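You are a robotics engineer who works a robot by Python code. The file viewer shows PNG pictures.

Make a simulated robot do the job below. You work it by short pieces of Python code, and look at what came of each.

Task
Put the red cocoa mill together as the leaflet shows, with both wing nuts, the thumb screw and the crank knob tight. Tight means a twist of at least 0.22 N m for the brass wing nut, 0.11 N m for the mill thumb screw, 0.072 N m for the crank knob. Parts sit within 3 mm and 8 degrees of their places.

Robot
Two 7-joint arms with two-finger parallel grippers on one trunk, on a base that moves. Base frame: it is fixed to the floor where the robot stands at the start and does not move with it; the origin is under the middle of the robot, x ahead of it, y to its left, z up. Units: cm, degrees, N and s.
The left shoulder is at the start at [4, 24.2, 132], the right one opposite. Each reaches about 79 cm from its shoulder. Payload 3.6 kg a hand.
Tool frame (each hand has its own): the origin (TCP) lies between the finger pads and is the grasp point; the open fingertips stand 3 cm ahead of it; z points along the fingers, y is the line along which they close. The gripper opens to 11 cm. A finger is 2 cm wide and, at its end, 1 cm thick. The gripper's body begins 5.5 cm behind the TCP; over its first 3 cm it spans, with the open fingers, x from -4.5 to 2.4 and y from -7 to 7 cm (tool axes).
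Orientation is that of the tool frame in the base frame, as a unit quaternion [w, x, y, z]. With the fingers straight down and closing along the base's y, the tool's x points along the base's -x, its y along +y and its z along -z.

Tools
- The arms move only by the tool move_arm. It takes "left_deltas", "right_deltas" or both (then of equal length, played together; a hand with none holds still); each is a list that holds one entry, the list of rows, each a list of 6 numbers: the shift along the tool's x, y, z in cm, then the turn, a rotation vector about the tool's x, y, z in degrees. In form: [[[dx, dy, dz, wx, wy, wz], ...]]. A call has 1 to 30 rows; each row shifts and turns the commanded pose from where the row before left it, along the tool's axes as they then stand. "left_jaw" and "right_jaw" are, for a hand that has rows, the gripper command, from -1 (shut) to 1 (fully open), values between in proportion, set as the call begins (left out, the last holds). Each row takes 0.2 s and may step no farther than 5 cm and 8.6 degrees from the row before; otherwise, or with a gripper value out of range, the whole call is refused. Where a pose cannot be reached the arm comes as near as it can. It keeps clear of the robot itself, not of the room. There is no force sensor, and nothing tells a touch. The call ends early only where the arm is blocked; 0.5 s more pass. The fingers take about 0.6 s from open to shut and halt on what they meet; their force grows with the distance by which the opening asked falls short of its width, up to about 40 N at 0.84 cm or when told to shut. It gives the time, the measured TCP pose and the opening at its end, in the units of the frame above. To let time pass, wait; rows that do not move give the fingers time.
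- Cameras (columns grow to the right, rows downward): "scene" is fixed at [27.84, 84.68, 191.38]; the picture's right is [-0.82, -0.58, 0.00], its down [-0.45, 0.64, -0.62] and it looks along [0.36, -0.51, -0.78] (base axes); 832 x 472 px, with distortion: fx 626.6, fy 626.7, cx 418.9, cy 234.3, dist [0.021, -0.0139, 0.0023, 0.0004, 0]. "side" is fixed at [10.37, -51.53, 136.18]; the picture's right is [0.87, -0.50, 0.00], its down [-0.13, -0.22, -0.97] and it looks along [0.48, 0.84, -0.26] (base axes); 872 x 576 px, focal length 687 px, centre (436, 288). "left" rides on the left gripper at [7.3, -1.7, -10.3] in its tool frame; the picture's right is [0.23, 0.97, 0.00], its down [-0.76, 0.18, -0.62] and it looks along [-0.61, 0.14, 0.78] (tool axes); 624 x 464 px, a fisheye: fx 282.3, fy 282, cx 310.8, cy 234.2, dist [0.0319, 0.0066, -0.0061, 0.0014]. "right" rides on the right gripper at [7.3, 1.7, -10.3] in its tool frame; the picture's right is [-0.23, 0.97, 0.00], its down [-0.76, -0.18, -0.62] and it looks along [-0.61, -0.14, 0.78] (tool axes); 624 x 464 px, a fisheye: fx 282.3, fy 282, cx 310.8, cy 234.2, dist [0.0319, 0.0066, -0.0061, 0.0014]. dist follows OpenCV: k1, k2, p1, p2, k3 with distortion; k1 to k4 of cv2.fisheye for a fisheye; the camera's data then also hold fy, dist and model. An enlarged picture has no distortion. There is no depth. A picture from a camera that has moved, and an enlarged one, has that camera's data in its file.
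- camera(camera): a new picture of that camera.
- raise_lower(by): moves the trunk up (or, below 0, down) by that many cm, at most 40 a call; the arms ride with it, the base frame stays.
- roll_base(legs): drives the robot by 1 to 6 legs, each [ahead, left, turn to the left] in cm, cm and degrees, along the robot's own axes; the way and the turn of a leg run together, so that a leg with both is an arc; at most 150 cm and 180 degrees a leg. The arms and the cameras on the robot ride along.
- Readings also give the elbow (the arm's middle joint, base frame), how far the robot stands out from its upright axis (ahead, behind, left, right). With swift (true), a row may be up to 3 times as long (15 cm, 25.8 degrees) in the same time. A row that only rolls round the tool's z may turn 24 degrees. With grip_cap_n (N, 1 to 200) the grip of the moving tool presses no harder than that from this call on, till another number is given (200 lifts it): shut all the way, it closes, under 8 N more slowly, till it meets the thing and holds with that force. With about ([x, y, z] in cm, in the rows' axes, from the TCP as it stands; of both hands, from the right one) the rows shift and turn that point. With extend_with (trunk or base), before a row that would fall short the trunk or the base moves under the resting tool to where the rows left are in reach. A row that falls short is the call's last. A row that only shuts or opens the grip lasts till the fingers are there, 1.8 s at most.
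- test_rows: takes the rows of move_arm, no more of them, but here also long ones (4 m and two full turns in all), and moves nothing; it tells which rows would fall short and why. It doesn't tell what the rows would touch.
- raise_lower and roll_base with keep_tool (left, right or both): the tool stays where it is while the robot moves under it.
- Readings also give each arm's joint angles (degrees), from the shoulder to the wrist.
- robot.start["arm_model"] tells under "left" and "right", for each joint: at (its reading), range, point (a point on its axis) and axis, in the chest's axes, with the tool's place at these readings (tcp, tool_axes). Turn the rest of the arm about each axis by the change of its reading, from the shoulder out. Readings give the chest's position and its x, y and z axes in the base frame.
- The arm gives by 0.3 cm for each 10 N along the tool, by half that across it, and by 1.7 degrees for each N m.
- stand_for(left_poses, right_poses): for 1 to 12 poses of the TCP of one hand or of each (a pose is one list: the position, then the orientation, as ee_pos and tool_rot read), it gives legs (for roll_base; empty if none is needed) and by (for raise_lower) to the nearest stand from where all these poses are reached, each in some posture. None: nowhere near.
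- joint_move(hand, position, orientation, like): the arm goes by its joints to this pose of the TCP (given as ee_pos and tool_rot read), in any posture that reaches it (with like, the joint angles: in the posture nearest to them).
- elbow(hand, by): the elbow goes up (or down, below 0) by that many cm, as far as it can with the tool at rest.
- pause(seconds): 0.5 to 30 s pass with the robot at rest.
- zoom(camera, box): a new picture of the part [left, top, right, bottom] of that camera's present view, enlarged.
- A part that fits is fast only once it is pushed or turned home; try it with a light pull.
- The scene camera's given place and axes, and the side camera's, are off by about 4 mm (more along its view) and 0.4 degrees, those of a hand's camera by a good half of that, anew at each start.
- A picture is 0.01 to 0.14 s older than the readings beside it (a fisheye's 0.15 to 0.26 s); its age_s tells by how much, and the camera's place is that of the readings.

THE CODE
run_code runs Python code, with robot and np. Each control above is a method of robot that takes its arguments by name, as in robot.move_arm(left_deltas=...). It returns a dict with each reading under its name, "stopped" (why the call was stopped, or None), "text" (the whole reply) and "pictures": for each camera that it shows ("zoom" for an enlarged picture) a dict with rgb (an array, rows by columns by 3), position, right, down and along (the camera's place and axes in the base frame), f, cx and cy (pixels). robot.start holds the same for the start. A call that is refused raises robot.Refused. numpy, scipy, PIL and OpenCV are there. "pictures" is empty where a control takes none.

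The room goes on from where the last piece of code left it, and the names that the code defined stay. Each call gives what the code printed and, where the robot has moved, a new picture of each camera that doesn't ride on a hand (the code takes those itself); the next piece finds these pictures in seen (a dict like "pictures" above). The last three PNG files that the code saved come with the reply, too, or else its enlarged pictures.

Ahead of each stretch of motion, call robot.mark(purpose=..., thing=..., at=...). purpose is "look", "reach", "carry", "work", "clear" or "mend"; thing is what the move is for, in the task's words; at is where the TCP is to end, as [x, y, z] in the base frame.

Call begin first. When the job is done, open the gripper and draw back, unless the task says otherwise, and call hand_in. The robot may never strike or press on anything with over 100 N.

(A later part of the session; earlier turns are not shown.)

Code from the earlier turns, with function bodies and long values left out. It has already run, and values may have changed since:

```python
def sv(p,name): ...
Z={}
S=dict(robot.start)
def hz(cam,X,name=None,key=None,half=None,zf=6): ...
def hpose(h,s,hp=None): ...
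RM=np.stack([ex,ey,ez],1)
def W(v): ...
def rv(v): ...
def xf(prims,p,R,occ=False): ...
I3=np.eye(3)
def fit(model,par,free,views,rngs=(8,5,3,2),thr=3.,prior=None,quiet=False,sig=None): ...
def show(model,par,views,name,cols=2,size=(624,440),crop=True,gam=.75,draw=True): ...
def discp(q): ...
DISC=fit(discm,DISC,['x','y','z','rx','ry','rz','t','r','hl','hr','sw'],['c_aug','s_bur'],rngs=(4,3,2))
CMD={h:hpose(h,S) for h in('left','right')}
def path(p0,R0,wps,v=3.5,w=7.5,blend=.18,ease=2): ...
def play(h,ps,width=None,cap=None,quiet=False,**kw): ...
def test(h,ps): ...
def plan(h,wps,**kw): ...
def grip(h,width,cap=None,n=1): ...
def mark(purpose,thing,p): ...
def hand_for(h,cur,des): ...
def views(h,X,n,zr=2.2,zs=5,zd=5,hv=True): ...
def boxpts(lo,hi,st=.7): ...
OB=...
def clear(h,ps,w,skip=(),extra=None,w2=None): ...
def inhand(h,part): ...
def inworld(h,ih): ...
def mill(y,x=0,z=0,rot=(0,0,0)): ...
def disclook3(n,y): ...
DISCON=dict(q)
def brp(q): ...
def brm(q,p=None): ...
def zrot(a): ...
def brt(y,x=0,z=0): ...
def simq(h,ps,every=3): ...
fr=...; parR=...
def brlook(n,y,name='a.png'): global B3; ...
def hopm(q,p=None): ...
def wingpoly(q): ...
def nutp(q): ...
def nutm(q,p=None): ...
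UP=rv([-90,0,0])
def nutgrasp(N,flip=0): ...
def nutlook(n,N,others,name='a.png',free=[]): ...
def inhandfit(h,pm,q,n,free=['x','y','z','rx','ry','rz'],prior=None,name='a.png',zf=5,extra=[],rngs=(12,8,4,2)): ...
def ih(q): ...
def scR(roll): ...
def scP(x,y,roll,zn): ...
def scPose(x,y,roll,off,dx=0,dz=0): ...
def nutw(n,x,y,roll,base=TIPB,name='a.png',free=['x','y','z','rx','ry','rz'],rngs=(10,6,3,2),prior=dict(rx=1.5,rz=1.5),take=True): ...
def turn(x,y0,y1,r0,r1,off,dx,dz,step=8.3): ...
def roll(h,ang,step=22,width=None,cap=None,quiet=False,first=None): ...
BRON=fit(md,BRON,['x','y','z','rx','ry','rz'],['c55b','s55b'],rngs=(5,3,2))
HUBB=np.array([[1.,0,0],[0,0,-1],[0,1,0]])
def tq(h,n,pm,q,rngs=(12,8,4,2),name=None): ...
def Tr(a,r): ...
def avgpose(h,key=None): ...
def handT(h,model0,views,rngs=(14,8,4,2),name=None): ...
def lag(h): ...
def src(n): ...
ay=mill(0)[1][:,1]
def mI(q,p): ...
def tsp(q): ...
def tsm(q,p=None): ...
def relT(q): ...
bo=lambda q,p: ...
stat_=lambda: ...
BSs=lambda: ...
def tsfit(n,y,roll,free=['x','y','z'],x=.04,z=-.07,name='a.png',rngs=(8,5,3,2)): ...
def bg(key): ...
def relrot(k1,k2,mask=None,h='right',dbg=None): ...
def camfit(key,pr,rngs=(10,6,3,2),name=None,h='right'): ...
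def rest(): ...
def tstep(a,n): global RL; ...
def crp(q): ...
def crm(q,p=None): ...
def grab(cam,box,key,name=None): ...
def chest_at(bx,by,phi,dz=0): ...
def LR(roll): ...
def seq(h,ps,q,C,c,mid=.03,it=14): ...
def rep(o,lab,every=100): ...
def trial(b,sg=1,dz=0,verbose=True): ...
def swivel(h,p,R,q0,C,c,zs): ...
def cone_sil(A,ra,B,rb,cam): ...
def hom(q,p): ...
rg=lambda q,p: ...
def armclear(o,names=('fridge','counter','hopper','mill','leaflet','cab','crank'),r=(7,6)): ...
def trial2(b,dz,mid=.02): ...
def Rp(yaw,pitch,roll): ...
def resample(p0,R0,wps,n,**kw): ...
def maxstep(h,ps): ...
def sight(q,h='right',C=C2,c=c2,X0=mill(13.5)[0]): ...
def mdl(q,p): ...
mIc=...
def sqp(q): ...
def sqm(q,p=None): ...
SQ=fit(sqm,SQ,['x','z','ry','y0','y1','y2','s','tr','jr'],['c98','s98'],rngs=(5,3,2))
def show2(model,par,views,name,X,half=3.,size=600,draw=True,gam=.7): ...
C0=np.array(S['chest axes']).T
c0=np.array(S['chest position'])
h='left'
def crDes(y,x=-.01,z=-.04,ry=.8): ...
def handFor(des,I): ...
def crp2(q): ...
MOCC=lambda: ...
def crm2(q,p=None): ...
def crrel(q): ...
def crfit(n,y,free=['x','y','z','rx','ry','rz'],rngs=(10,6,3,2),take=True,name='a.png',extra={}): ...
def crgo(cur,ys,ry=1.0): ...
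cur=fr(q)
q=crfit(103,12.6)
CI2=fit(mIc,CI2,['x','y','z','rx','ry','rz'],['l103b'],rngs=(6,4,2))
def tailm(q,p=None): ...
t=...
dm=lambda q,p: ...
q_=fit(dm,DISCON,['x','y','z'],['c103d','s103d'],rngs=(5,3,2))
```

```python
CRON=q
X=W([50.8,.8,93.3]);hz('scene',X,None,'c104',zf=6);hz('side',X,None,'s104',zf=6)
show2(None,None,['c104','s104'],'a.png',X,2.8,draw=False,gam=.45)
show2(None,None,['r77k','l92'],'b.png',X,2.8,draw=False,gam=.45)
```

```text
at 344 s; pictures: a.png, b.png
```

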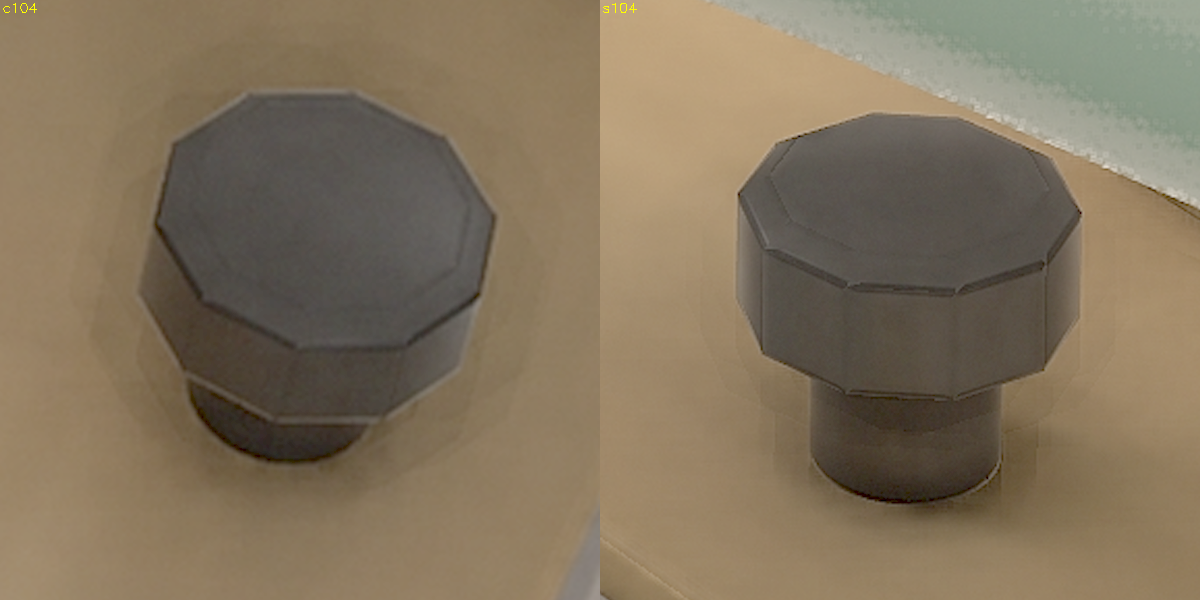

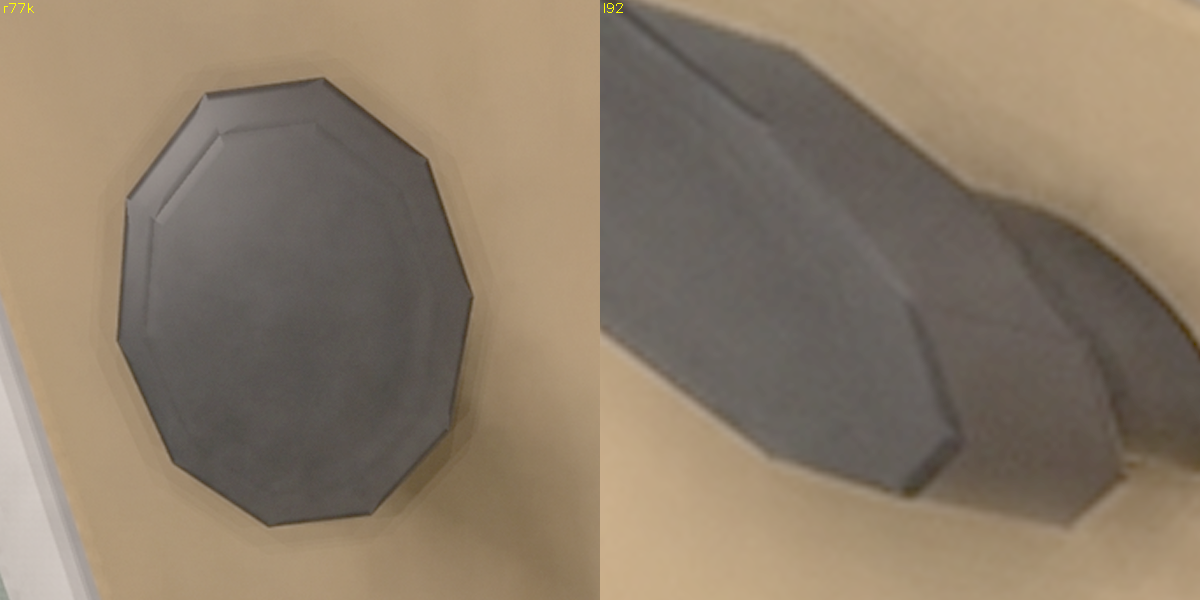

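```python
def knp(q):
    r=q['R'];a=np.radians(np.arange(11)*36.);P_=np.c_[r*np.cos(a),np.zeros(11),r*np.sin(a)];y0=-q['sl'];y1=-q['sl']-q['th']
    pr=[('cyl',(0,y0,0),(0,0,0),q['sr'],'1s')]
    ap=r*np.cos(np.radians(18));hw=r*np.sin(np.radians(18))
    for i in range(5): pr.append(('box',(0,(y0+y1)/2,0),(hw*.97,q['th']/2*.97,ap*.985),rv([0,36*i,0]),''))
    for i in range(10):
        pr+=[('seg',P_[i]+[0,y0,0],P_[i+1]+[0,y0,0]),('seg',P_[i]+[0,y1,0],P_[i+1]+[0,y1,0]),('seg',P_[i]+[0,y0,0],P_[i]+[0,y1,0])]
    if q.get('hr',0)>0: pr.append(('circ',(0,0,0),(0,1,0),q['hr']))
    return pr
def knm(q,p=None): return xf(knp(q),*fr(q))
best=None
for rz in(0,9,18,27):
    k=fit(knm,dict(x=50.85,y=.85,z=91.8,rx=0.,ry=0.,rz=float(rz),base=UP,R=1.62,sl=1.45,th=1.15,sr=.9),['x','y','rz'],['c104','s104'],rngs=(14,8,5))
    k=fit(knm,k,['x','y','z','rz','R','sl','th','sr'],['c104','s104'],rngs=(6,4,2),prior=dict(z=.05));globals()[f'K{rz}']=k
show2(knm,K0,['c104','s104'],'a.png',X,2.8,gam=.45);show2(knm,K18,['c104','s104'],'b.png',X,2.8,gam=.45)
```

```text
x=50.789(0.003) y=0.686(0.004) rz=-7.696(0.345) | n [238, 235] med 1.32
x=50.784(0.004) y=0.687(0.004) z=91.786(0.009) rz=-6.887(0.411) R=1.572(0.003) sl=1.481(0.011) th=1.147(0.008) sr=0.875(0.006) | n [227, 220] med 0.45
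x=50.790(0.003) y=0.682(0.004) rz=-6.732(0.349) | n [229, 236] med 1.30
x=50.784(0.004) y=0.687(0.004) z=91.786(0.010) rz=-6.868(0.414) R=1.572(0.003) sl=1.478(0.011) th=1.148(0.007) sr=0.875(0.006) | n [228, 221] med 0.45
x=50.788(0.003) y=0.686(0.004) rz=27.551(0.348) | n [238, 236] med 1.30
x=50.784(0.004) y=0.687(0.004) z=91.786(0.010) rz=29.008(0.424) R=1.572(0.003) sl=1.478(0.011) th=1.149(0.007) sr=0.875(0.006) | n [229, 222] med 0.46
x=50.788(0.003) y=0.685(0.004) rz=28.340(0.335) | n [237, 236] med 1.33
x=50.784(0.004) y=0.687(0.004) z=91.786(0.010) rz=29.075(0.413) R=1.572(0.003) sl=1.478(0.011) th=1.149(0.007) sr=0.875(0.006) | n [229, 220] med 0.46
at 344 s; pictures: a.png, b.png
```

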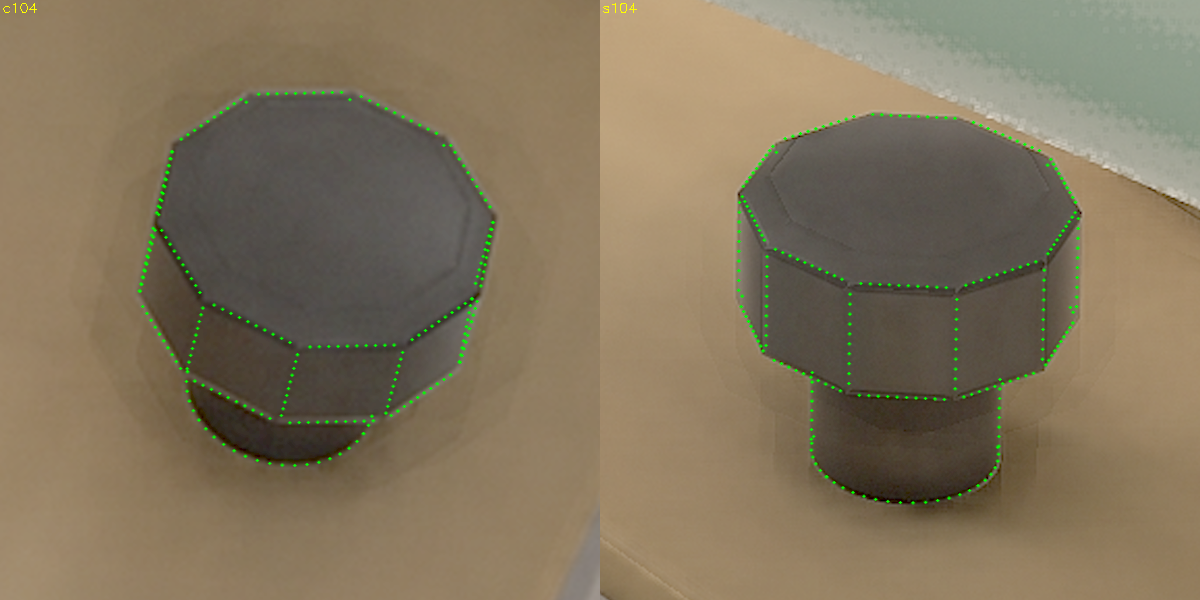

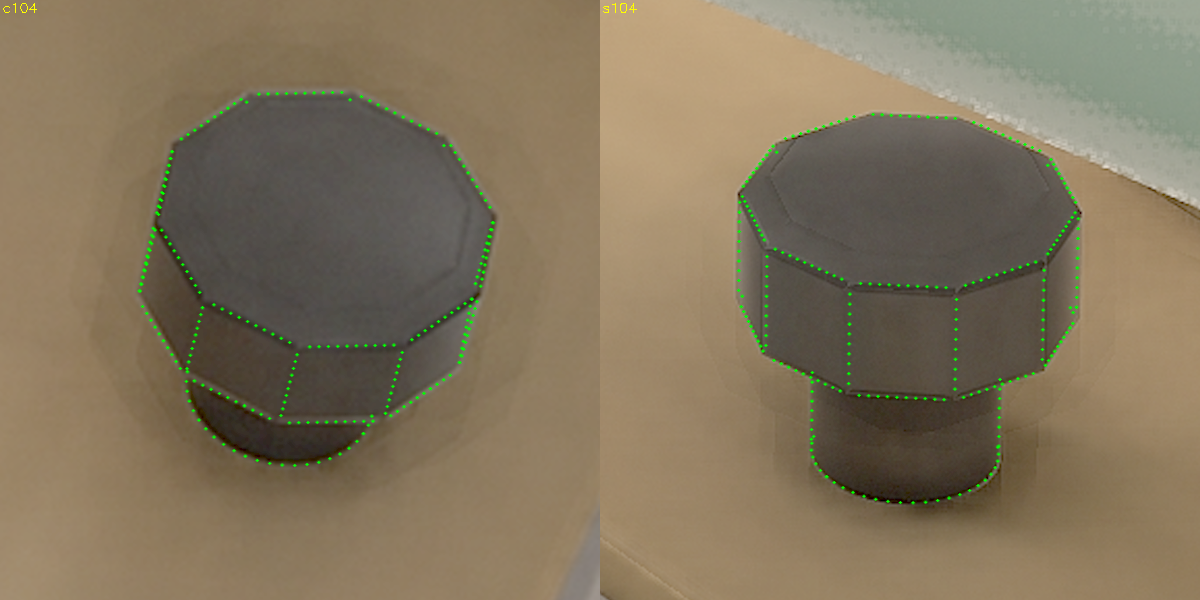

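```python
KN=K0;OB['knob']=[('cyl',fr(KN)[0],fr(KN)[0]+[0,0,2.7],1.6)];OB['crank']=crm(CRON)
kP=fr(KN)[0];offK=np.array([0,0,4.2]);G=kP+[0,0,4.2]
p0,R0=CMD[h]
def knR(r): return Tr(0,r)
for r in(-83.1,-119.1):
    Rg=knR(r);pre=G+[0,0,3.5]
    wps=[(p0+4.5*ay+[0,0,.5],R0),(W([74,29,112]),Tr(-72,-180+(r+180)*.2)),(W([60,16,110]),Tr(-30,-180+(r+180)*.7)),(W([51.5,2.5,104]),Tr(-4,r-3)),(pre,Rg)]
    ps=plan(h,wps,v=3.,w=7.5);print(r,len(ps))
    clear(h,ps,4.6,skip=('sock',));test(h,ps+[(G,Rg)])
    o=seq(h,ps+[(G,Rg)],np.array(S['left_joint angles']),C0,c0,.03);rep(o,'to knob');armclear(o,('fridge','counter','hopper','mill','leaflet','cab'))
    k=mill(19.9)[0]
    o4=seq(h,path(G,Rg,[(G+[0,0,7],Rg),(W([60,16,110]),Tr(-30,-195+(r+195)*.7)),(W([74,29,112]),Tr(-72,-195+(r+195)*.2)),(k+2*ay,LR(-15)),(k,LR(-15))]),o[-1][0],C0,c0,.03);rep(o4,' knob on');armclear(o4,('fridge','counter','hopper','mill','leaflet','cab'))
    o5=seq(h,[(mill(18.5)[0],LR(-15+a)) for a in np.linspace(0,324,25)],o4[-1][0],C0,c0,.03);rep(o5,' fwd');armclear(o5,('fridge','counter','hopper','mill','leaflet','cab'))
    globals()[f'PK{int(-r)}']=ps
```

```text
-83.1 23
clearance {'mill': (1.39, 0), 'auger': (1.63, 3), 'knob': (2.12, 22), 'tail': (1.8, 3), 'crank': (1.29, 1)} of 23
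24 rows: every row is in reach
to knob maxerr 0.00 end [  80.   -1.  -91.  102.  111. -114.  140.] el [ 57.  29. 114.] elymax 51 min [  46.   -1.  -91.   47.  111. -119.  132.] max [  85.   37.   -9.  123.  149. -107.  148.]
    arm clear {'counter': 7.7, 'hopper': 7.4, 'leaflet': 5.5}
 knob on maxerr 0.04 end [  60.   29.  -23.   48.  159. -106.  146.] el [ 54.  47. 109.] elymax 59 min [  59.   -1.  -91.   47.  114. -113.  121.] max [ 92.  57. -23. 123. 164. -77. 146.]
    arm clear {'fridge': 7.9, 'leaflet': 6.6}
 fwd maxerr 0.00 end [  62.    3.   37.   50.  127. -149. -148.] el [ 55.  36. 108.] elymax 46 min [  57.    3.  -21.   50.  127. -149. -148.] max [  62.   27.   37.   50.  156. -105.  147.]
    arm clear {'hopper': 5.0, 'leaflet': 6.6}
-119.1 21
clearance {'mill': (1.38, 0), 'auger': (1.64, 3), 'knob': (2.12, 20), 'tail': (1.77, 2), 'crank': (1.28, 1)} of 21
22 rows: every row is in reach
to knob maxerr 0.27 end [  99.   -4. -107.  102.  114.  -86.  166.] el [ 58.  27. 124.] elymax 53 min [  46.   -4. -107.   48.  114. -111.  132.] max [102.  41. -10. 123. 149. -86. 172.]
    arm clear {'counter': 7.9, 'hopper': 8.0, 'leaflet': 5.5}
 knob on maxerr 0.71 end [  60.   29.  -23.   48.  159. -106.  146.] el [ 54.  47. 109.] elymax 60 min [  59.   -4. -107.   47.  116. -107.  120.] max [113.  62. -23. 123. 164. -62. 166.]
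    arm clear {'fridge': 6.8, 'leaflet': 6.6}
 fwd maxerr 0.00 end [  62.    3.   37.   50.  127. -149. -148.] el [ 55.  36. 108.] elymax 46 min [  57.    3.  -21.   50.  127. -149. -148.] max [  62.   27.   37.   50.  156. -105.  146.]
    arm clear {'hopper': 5.0, 'leaflet': 6.6}
at 344 s; pictures: scene, side
```

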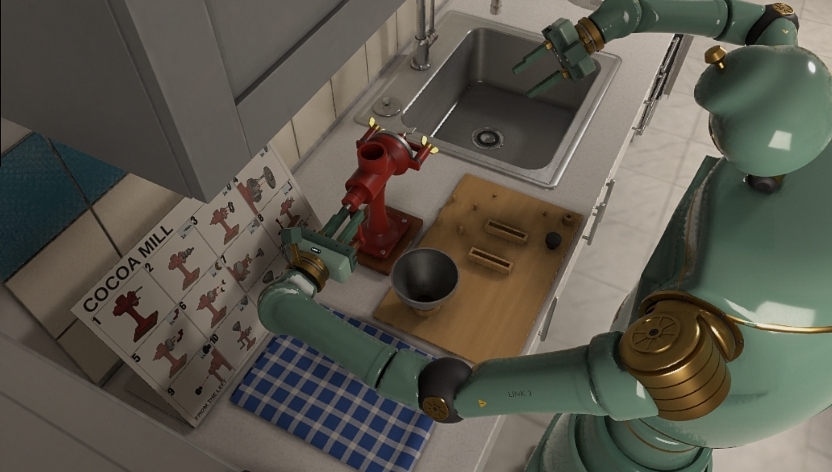

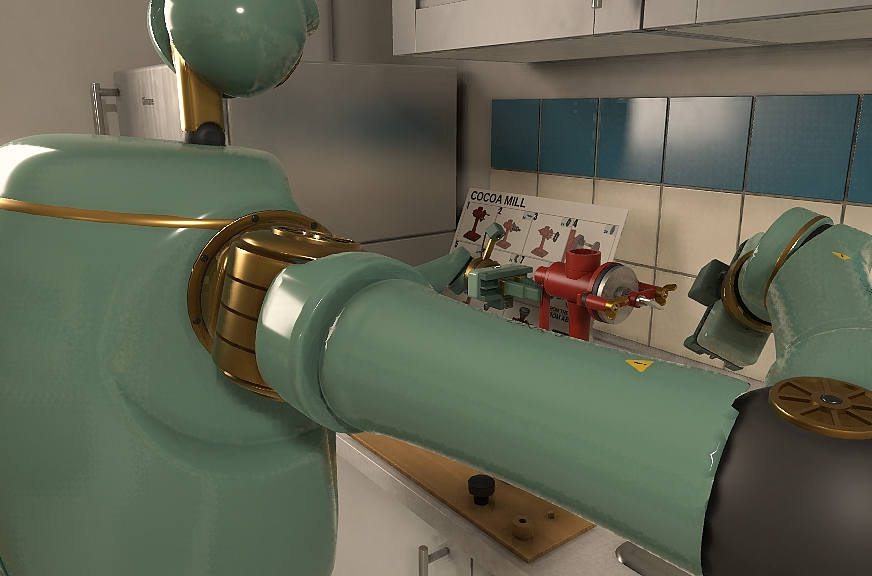

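```python
r=-83.1;Rg=knR(r);pre=G+[0,0,3.5]
mark('clear','crank',p0+5.5*ay)
grip(h,4.6,n=3)
CRON=crfit(105,12.55,name='a.png');a_,e_=crrel(CRON)
if abs(a_[1]-12.55)<.2:
    OB['crank']=crm(CRON)
    wps=[(p0+5.5*ay+[0,0,.5],R0),(W([74,30,112]),Tr(-72,-180+(r+180)*.2)),(W([60,16,110]),Tr(-30,-180+(r+180)*.7)),(W([51.5,2.5,104]),Tr(-4,r-3)),(pre,Rg)]
    ps=plan(h,wps,v=3.,w=7.5);clear(h,ps,4.6,skip=('sock',))
    if test(h,ps):
        mark('reach','crank knob',G)
        play(h,ps+[ps[-1]])
        hz(h,kP+[0,0,2],'b.png','l106',zf=4);hz('side',kP+[0,0,4],'c.png','s106',zf=5)
```

```text
left t 344.9 tcp [ 82.4   24.14 107.03] read-cmd [-0.03  0.06  0.04] rot(tool) [ 0.11 -0.12  0.04] w 4.6 q [55.7, 20.9, -14.4, 49.9, 147.5, -104.4, 131.1] el [ 53.  44. 106.] cz 123.26
x=82.488(0.007) y=21.385(0.006) z=109.914(0.007) rx=-2.725(0.137) ry=0.187(0.158) rz=-0.441(0.377) | n [134, 91] med 0.45
inner face [-0.015 12.61  -0.017] outer [-0.003 14.108 -0.089] rot(mill x,y,z) [-2.72  0.99 -0.47]
inner face [-0.015 12.61  -0.017] outer [-0.003 14.108 -0.089] rot(mill x,y,z) [-2.72  0.99 -0.47]
clearance {'mill': (1.39, 0), 'auger': (2.11, 1), 'knob': (2.12, 23), 'tail': (2.16, 1), 'crank': (1.32, 1)} of 24
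24 rows: every row is in reach
left t 350.1 tcp [50.78  0.69 99.54] read-cmd [-0.01  0.    0.05] rot(tool) [ 0.12 -0.11 -0.01] w 4.6 q [74.9, -2.8, -79.9, 103.2, 119.6, -132.6, 149.6] el [ 57.  28. 112.] cz 123.24
at 350 s; pictures: scene, side, a.png, b.png, c.png
```

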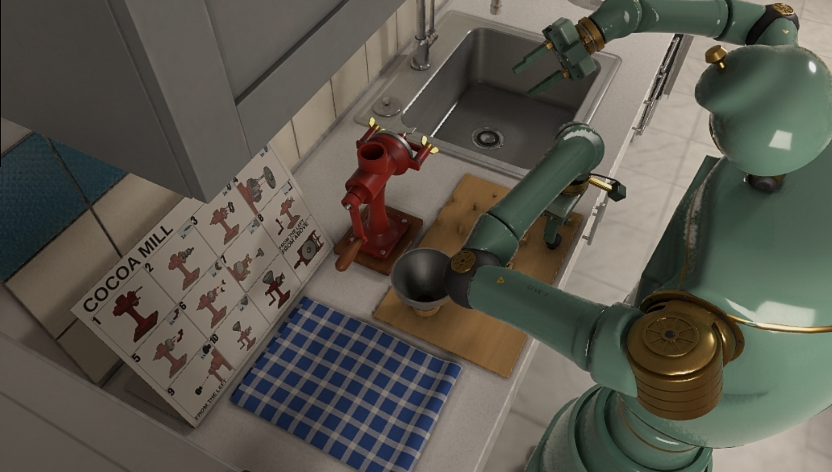

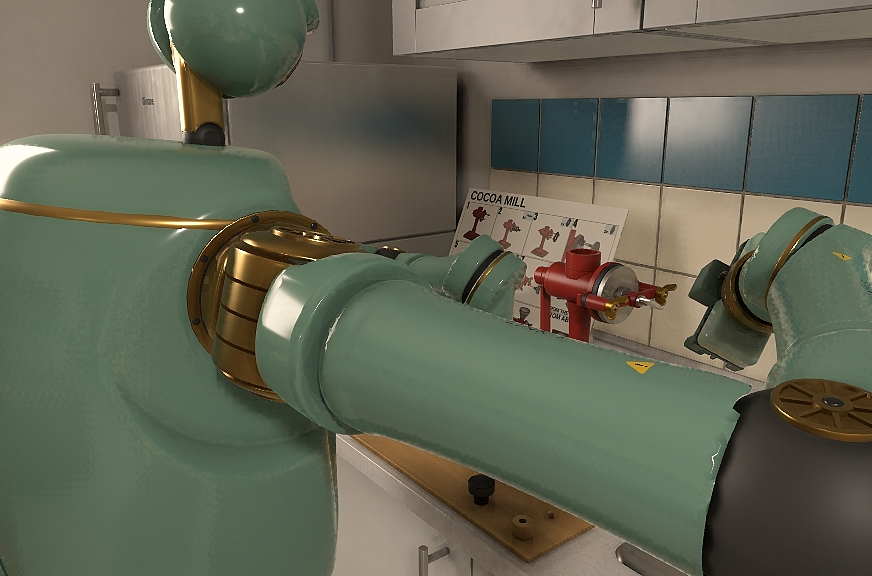

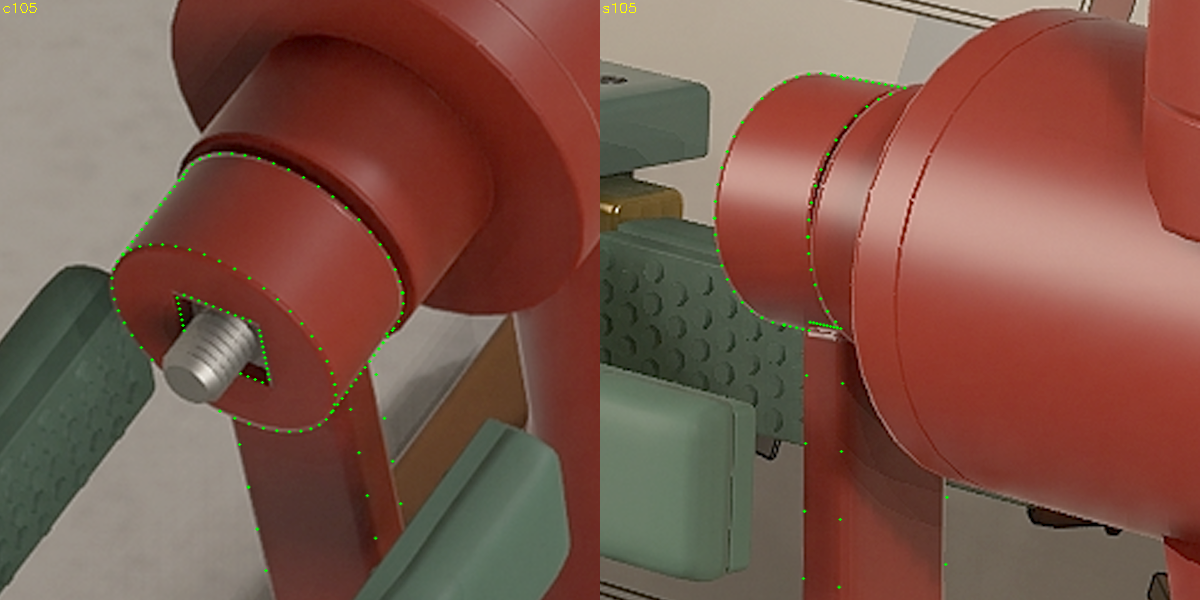

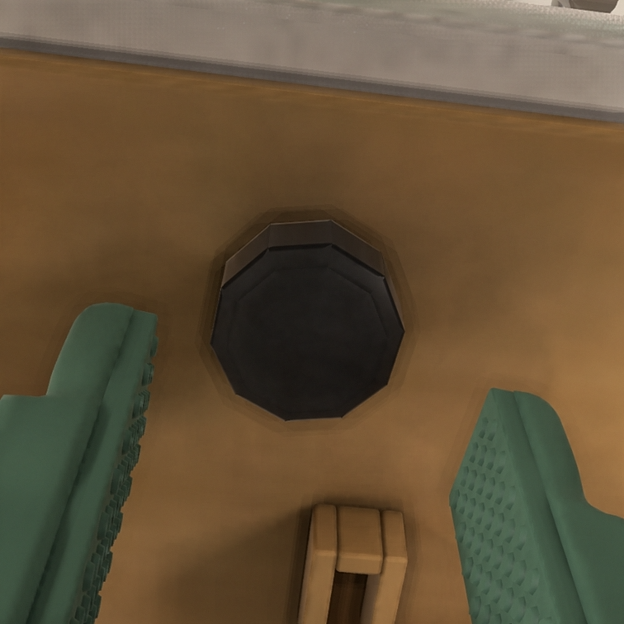

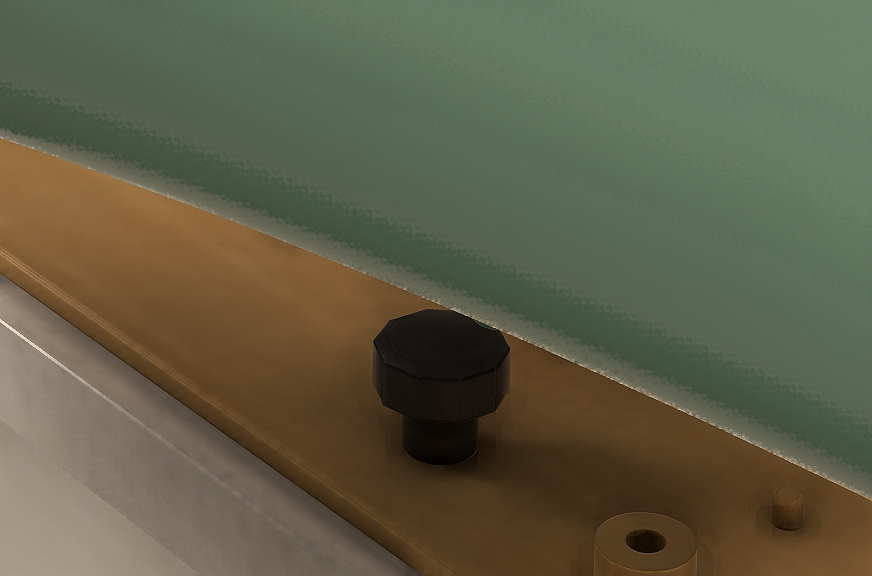

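```python
def mIk(q,p):
    tp,tR=hpose('left',p['S']);return xf(knp(q),tp+tR@np.array([q['x'],q['y'],q['z']]),tR@rv([q['rx'],q['ry'],q['rz']])@q['base'])
avgpose(h,'l106');pi=inhand(h,fr(KN))[0];print(pi)
KI=dict(KN,x=float(pi[0]),y=float(pi[1]),z=float(pi[2]),rx=0.,ry=0.,rz=0.,base=HUBB)
KI=fit(mIk,KI,['x','y','z','rz'],['l106'],rngs=(10,6,3,2),prior=dict(z=.04))
show(mIk,KI,['l106'],'a.png',size=(500,500))
p,R=CMD[h]
if abs(KI['x']-pi[0])<.3 and abs(KI['y']-pi[1])<.3:
    Gc=p+R@np.array([KI['x']*.5+pi[0]*.5,KI['y'],KI['z']-4.2]);Rc=R@rv([0,0,KI['rz']*.7])
    ps=plan(h,[(Gc,Rc)],v=1.,ease=2);play(h,ps+[ps[-1]],width=4.0)
    hz(h,kP+[0,0,2],None,'l107',zf=4.5)
    KI=fit(mIk,dict(KI,x=0.,y=0.,z=4.2,rz=0.),['x','y','z','rz'],['l107'],rngs=(10,6,3,2),prior=dict(z=.04))
    show(mIk,KI,['l107'],'b.png',size=(600,600),crop=False);hz('side',kP+[0,0,2],'c.png','s107',zf=6)
```

```text
[0.006 0.01  7.754]
x=0.170(0.010) y=-0.130(0.003) z=7.730(0.019) rz=0.764(0.269) | n [190] med 0.38
left t 351.6 tcp [50.69  0.58 96.13] read-cmd [0.01 0.01 0.17] rot(tool) [-0.11  0.11 -0.09] w 4.02 q [68.4, -2.6, -80.5, 101.6, 112.5, -132.4, 145.8] el [ 55.  29. 109.] cz 123.15
x=0.001(0.010) y=0.086(0.004) z=4.489(0.019) rz=0.373(0.252) | n [165] med 0.69
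at 352 s; pictures: scene, side, a.png, b.png, c.png
```

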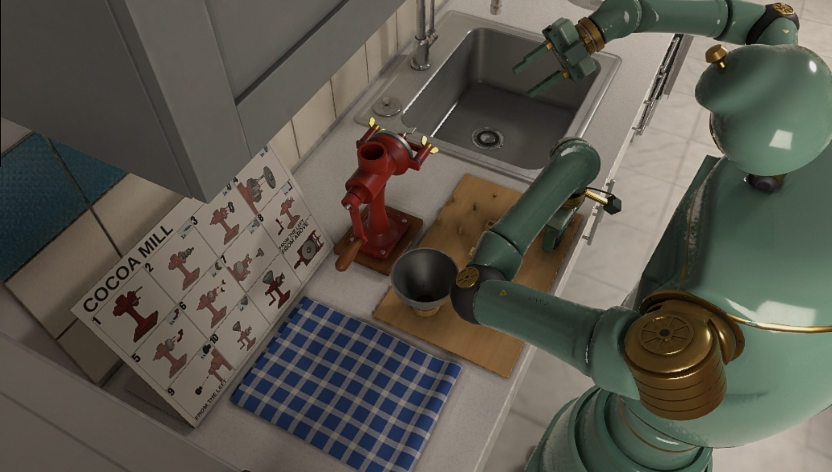

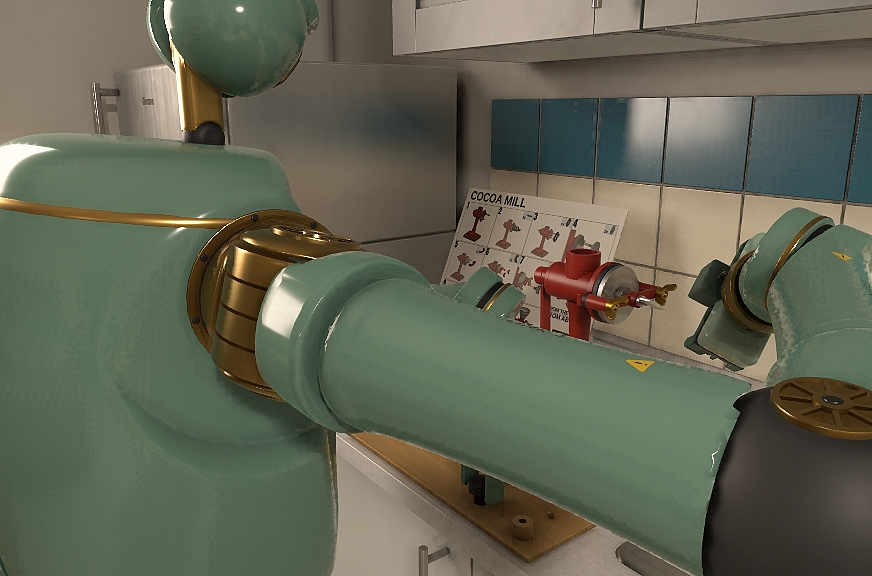

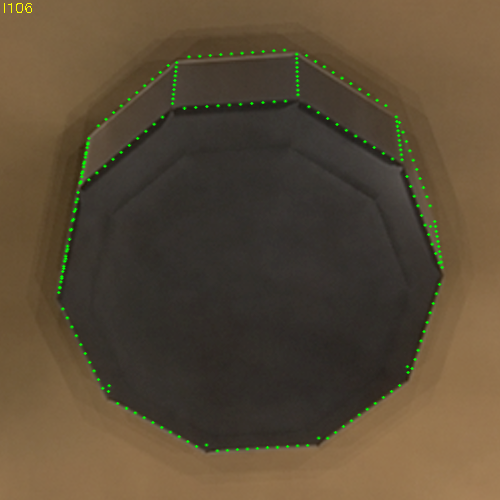

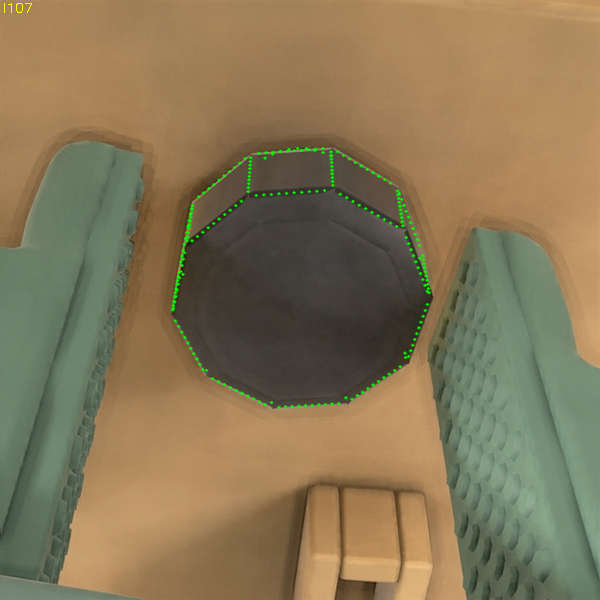

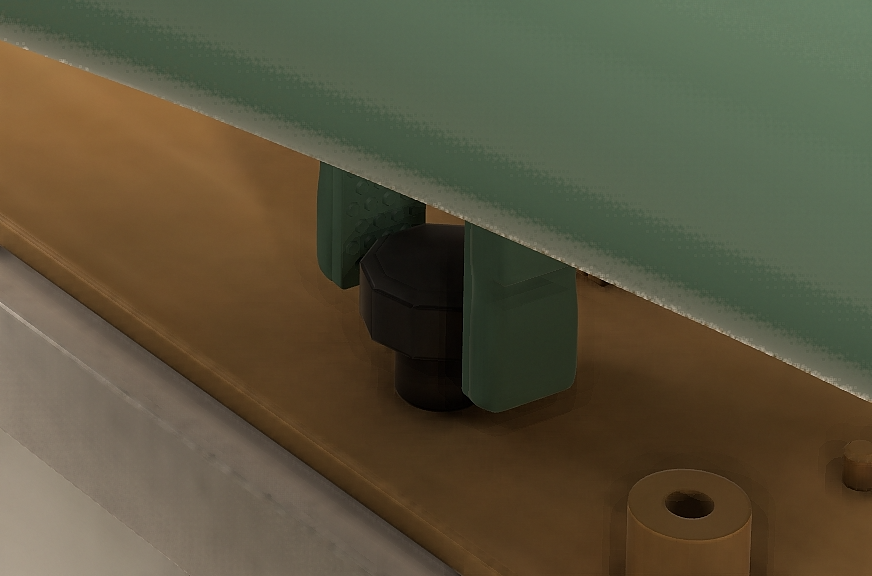

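```python
p,R=CMD[h];pn=p+R@np.array([0,.08,.2])
play(h,[(pn,R)]*4,width=0,cap=30)
if 2.7<S['left_gripper_width']<3.2:
    mark('carry','crank knob',mill(19.0)[0])
    play(h,[(pn+[0,0,z],R) for z in(.2,.6,1.2,1.9,2.5,2.9,3.,3.)])
    hz(h,inworld(h,(np.array([0,0,2.5]),I3))[0],None,'l108',zf=4.5)
    KI=fit(mIk,dict(KI,x=0.,y=0.,z=4.25,rz=0.),['x','y','z','rz'],['l108'],rngs=(10,6,3,2),prior=dict(z=.04))
    show(mIk,KI,['l108'],'b.png',size=(600,600),crop=False)
```

```text
left t 352.5 tcp [50.78  0.58 95.95] read-cmd [ 0.09 -0.07  0.19] rot(tool) [-0.11  0.11 -0.09] w 3.03 q [68.2, -2.5, -80.5, 101.5, 112.3, -132.3, 145.5] el [ 55.  29. 109.] cz 123.16
left t 354.2 tcp [50.81  0.55 98.86] read-cmd [ 0.12 -0.09  0.1 ] rot(tool) [-0.11  0.11 -0.09] w 3.03 q [72.9, -2.8, -79.6, 102.8, 118.3, -133.6, 148.7] el [ 56.  28. 112.] cz 123.18
x=-0.079(0.009) y=0.011(0.004) z=4.203(0.016) rz=-0.241(0.260) | n [136] med 0.52
at 354 s; pictures: scene, side, b.png
```

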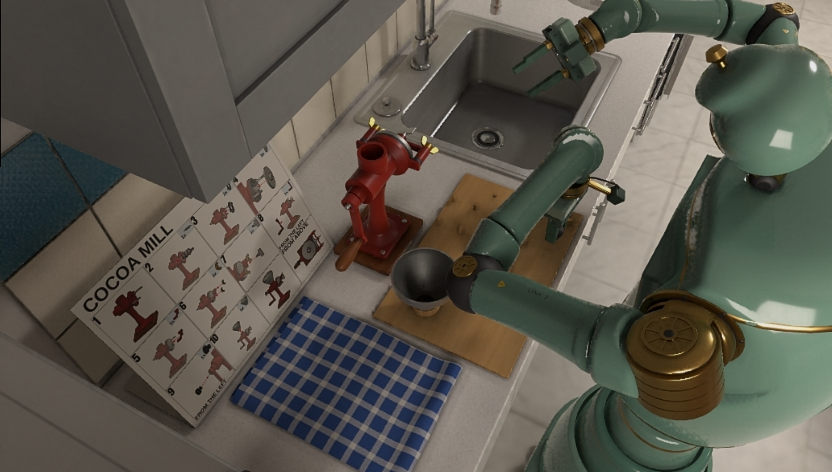

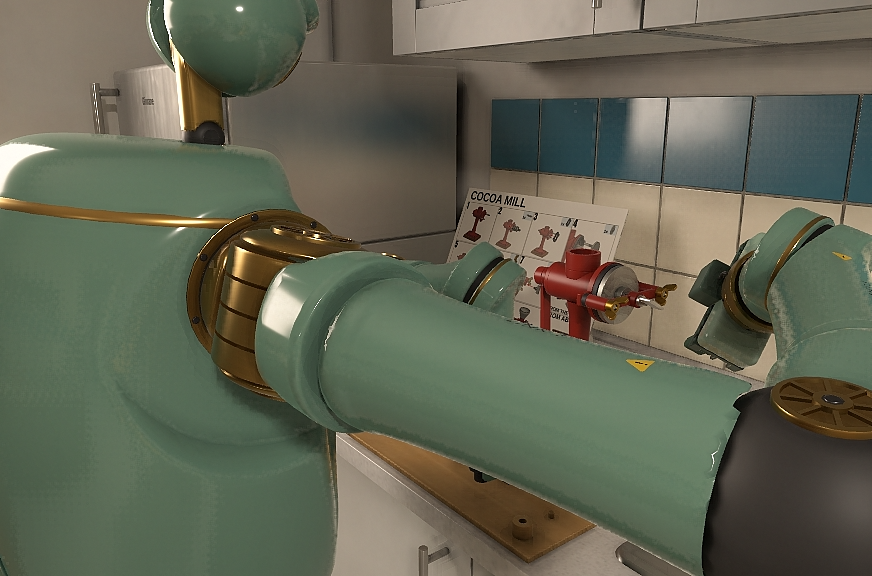

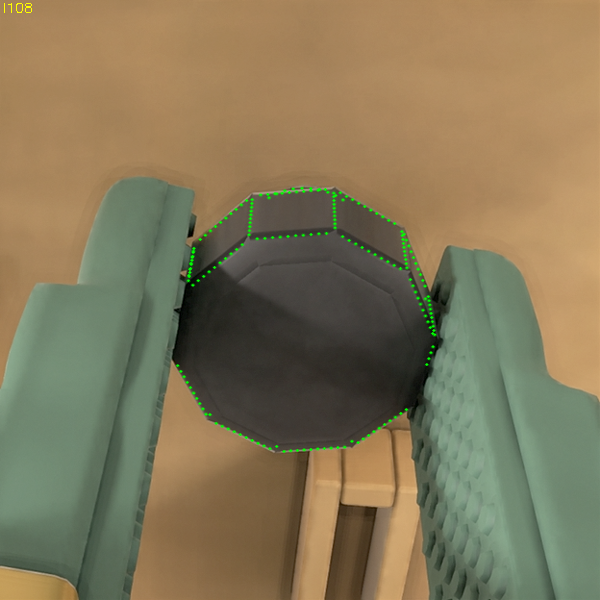

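```python
offK=np.array([-.06,.01,4.22]);OB.pop('knob')
def kPose(y,roll,off,dx,dz):
    R=LR(roll);return mill(y,x=dx,z=dz)[0]-R@np.array(off),R
r0=-16;goal=kPose(15.8,r0,offK,-.01,-.04);gp,gR=goal
p0,R0=CMD[h]
wps=[(p0+W([.7,1.5,5]),Tr(-4,r-3)),(W([60,16,110]),Tr(-30,-180+r0+(r+180-r0)*.7)),(W([74,29.5,112]),Tr(-72,-180+r0+(r+180-r0)*.2)),(gp+2*ay,gR),goal]
ps=plan(h,wps,v=3.,w=7.5);print(len(ps))
clear(h,ps,3.05,skip=('sock',),extra=boxpts((-1.6,-1.6,1.5),(1.6,1.6,4.22),.4));ok=test(h,ps)
o=seq(h,ps,np.array(S['left_joint angles']),C0,c0,.03);rep(o,'knob on');armclear(o,('fridge','counter','hopper','mill','leaflet','cab'))
if ok:
    play(h,ps+[ps[-1]])
    X=mill(15.5)[0];ks=views(h,X,109,zr=4,zs=6,zd=6,hv=False)
    sv(Z['l109'],'a.png');sv(Z['c109'],'b.png');sv(Z['s109'],'c.png')
```

```text
24
clearance {'board': (3.23, 0), 'mill': (3.3, 23), 'auger': (0.7, 23), 'tail': (0.88, 23), 'crank': (1.61, 23)} of 24
24 rows: every row is in reach
knob on maxerr 0.00 end [  60.   29.  -22.   48.  159. -107.  147.] el [ 54.  47. 109.] elymax 58 min [  57.   -1.  -80.   47.  119. -130.  127.] max [ 83.  55. -22. 123. 164. -83. 149.]
    arm clear {'hopper': 5.9, 'leaflet': 6.6}
left t 359.5 tcp [ 82.64  28.97 110.12] read-cmd [0.15 0.17 0.17] rot(tool) [ 0.12  0.11 -0.02] w 3.03 q [59.2, 28.3, -20.2, 49.0, 157.2, -106.9, 148.3] el [ 54.  47. 108.] cz 123.17
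at 360 s; pictures: scene, side, a.png, b.png, c.png
```

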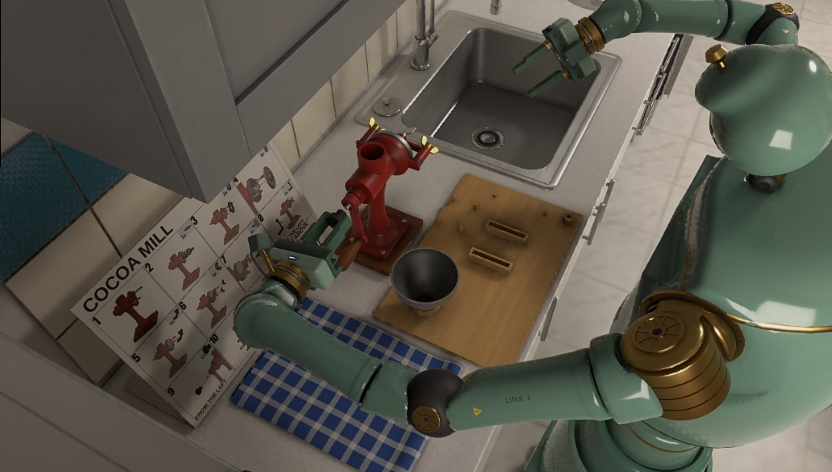

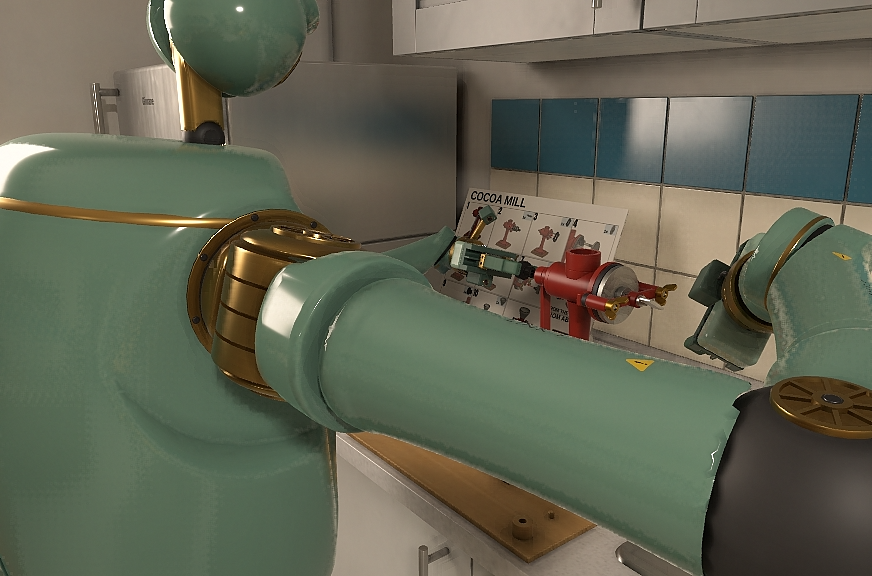

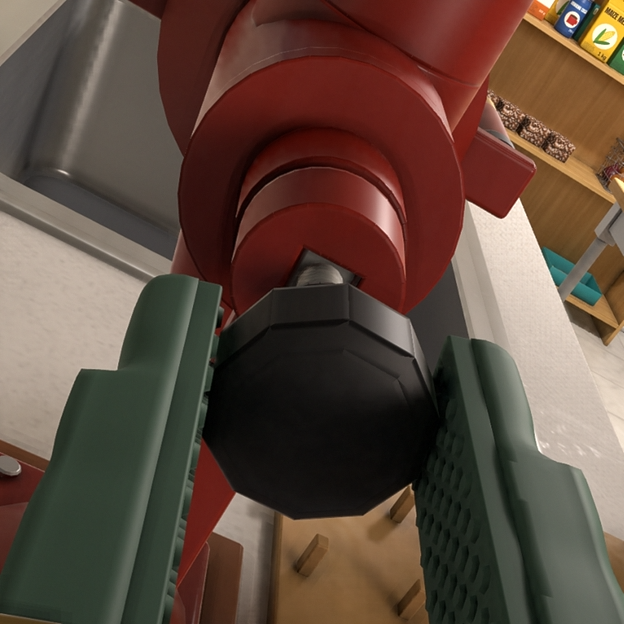

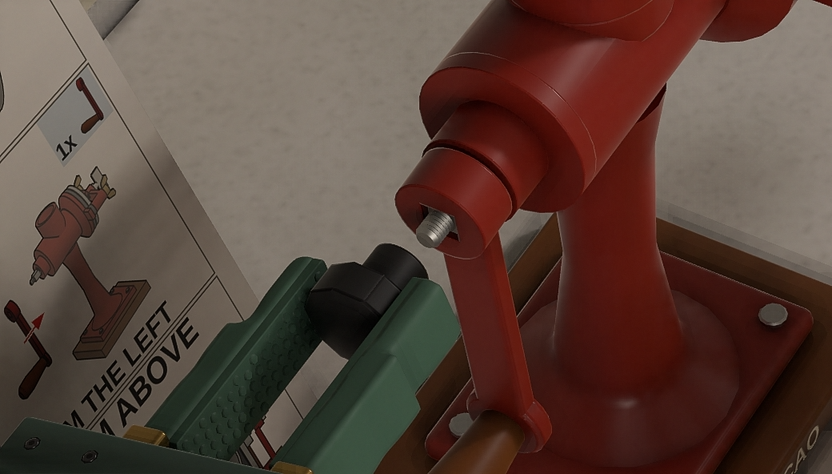

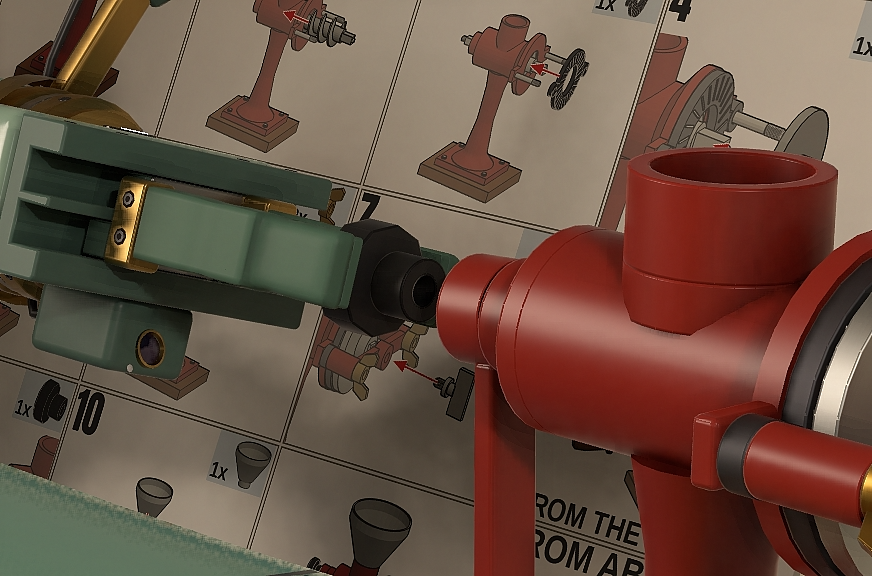

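```python
def knrel(q):
    p,R=fr(q);Mo_,MR=mill(0);a=MR.T@(p-Mo_);d=MR.T@(-R[:,1]);x=LR(0).T@R[:,0]
    print('knob face',a.round(3),'dir deg',np.degrees(d[[0,2]]).round(2),'roll %.1f'%np.degrees(np.arctan2(x[1],x[0])));return a
def knm2(q,p=None): return knm(q)+MOCC()+xf(crp(CRON)[:1],*fr(CRON),True)
def knfit(n,y,roll,free=['x','y','z'],x=-.01,z=-.04,rngs=(10,6,3,2),take=True,name='a.png',vs=None):
    X=mill(15.3)[0]
    if take: hz('scene',X,None,f'c{n}',zf=6);hz('side',X,None,f's{n}',zf=6)
    R=LR(roll)@HUBB;q=parR(dict(KN),mill(y,x,z)[0],R,RM.T@R);vs=vs or [f'c{n}',f's{n}']
    q=fit(knm2,q,free,vs,rngs=rngs,prior=dict(rx=1,ry=2,rz=1))
    if name: show2(knm2,q,vs,name,X,3.,gam=.5)
    knrel(q);return q
q=knfit(109,15.9,r0,free=['x','y','z','rx','ry','rz'],x=.05,z=.05,take=False)
def tipy(k):
    return fit(tailm,dict(x=-.015,z=-.04,y2=14.96,fr=.293),['x','y2'],[k],rngs=(4,3,2))
tipy('c109');
hz(h,inworld(h,(np.array([0,0,2.5]),I3))[0],None,'l109i',zf=4.5)
KI=fit(mIk,KI,['x','y','z','rz'],['l109i'],rngs=(6,3,2),prior=dict(z=.04))
```

```text
x=82.522(0.010) y=24.919(0.008) z=109.973(0.007) rx=-0.608(0.221) ry=-1.186(0.430) rz=-1.120(0.310) | n [124, 159] med 0.50
knob face [ 0.029 16.144  0.042] dir deg [ 1.13 -0.6 ] roll -14.8
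x=-0.014(0.006) y2=14.945(0.007) | n [72] med 0.20
x=0.036(0.009) y=-0.008(0.004) z=4.037(0.015) rz=0.030(0.163) | n [136] med 0.46
at 360 s; pictures: a.png
```

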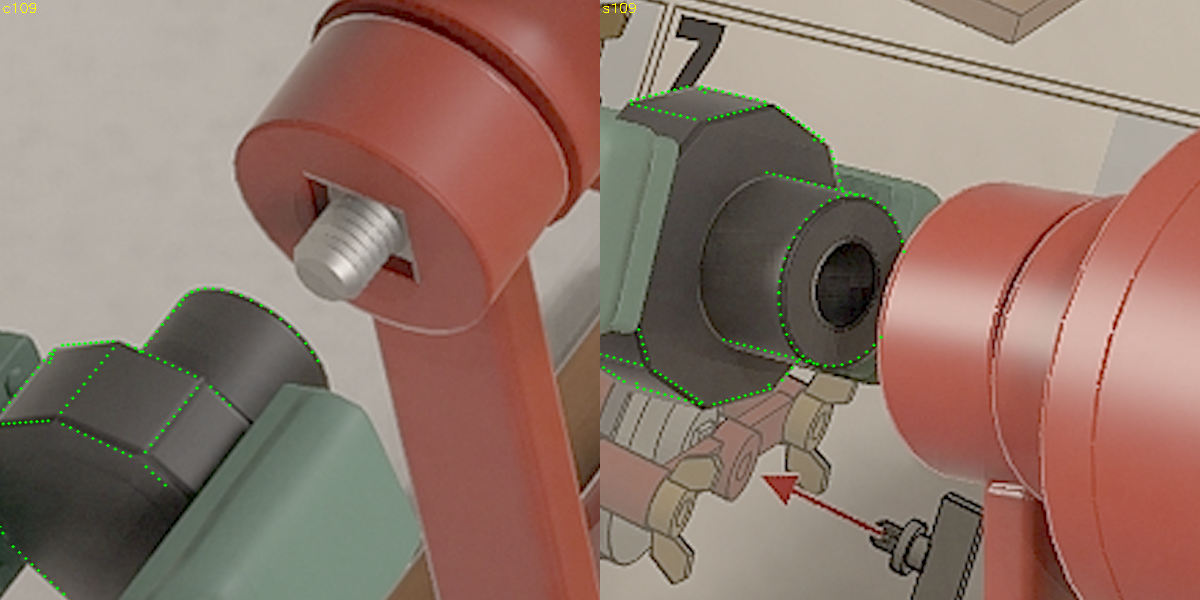

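```python
offK=np.array([.02,0,4.05]);Mo_,MR=mill(0)
def kerr(q): return knrel(q)-MR.T@(CMD[h][0]+CMD[h][1]@offK-Mo_)
eK=kerr(q);print(eK)
def kP_(y,roll,off=None): return kPose(y-eK[1],roll,offK if off is None else off,-.014-eK[0],-.04-eK[2])
play(h,[kP_(y,r0) for y in(15.95,15.65,15.35,15.18,15.1,15.1)])
q=knfit(110,15.1,r0);print(kerr(q))
```

```text
knob face [ 0.029 16.144  0.042] dir deg [ 1.13 -0.6 ] roll -14.8
[0.007 0.174 0.008]
left t 360.8 tcp [ 82.42  27.94 109.87] read-cmd [-0.04  0.18  0.01] rot(tool) [0.23 0.13 0.1 ] w 3.03 q [58.6, 27.7, -20.4, 50.5, 156.0, -105.1, 147.9] el [ 53.  47. 108.] cz 123.17
x=82.467(0.008) y=23.942(0.007) z=109.877(0.007) | n [113, 142] med 0.59
knob face [-0.029 15.166 -0.054] dir deg [0. 0.] roll -16.0
knob face [-0.029 15.166 -0.054] dir deg [0. 0.] roll -16.0
[-0.007  0.241 -0.006]
at 361 s; pictures: scene, side, a.png
```

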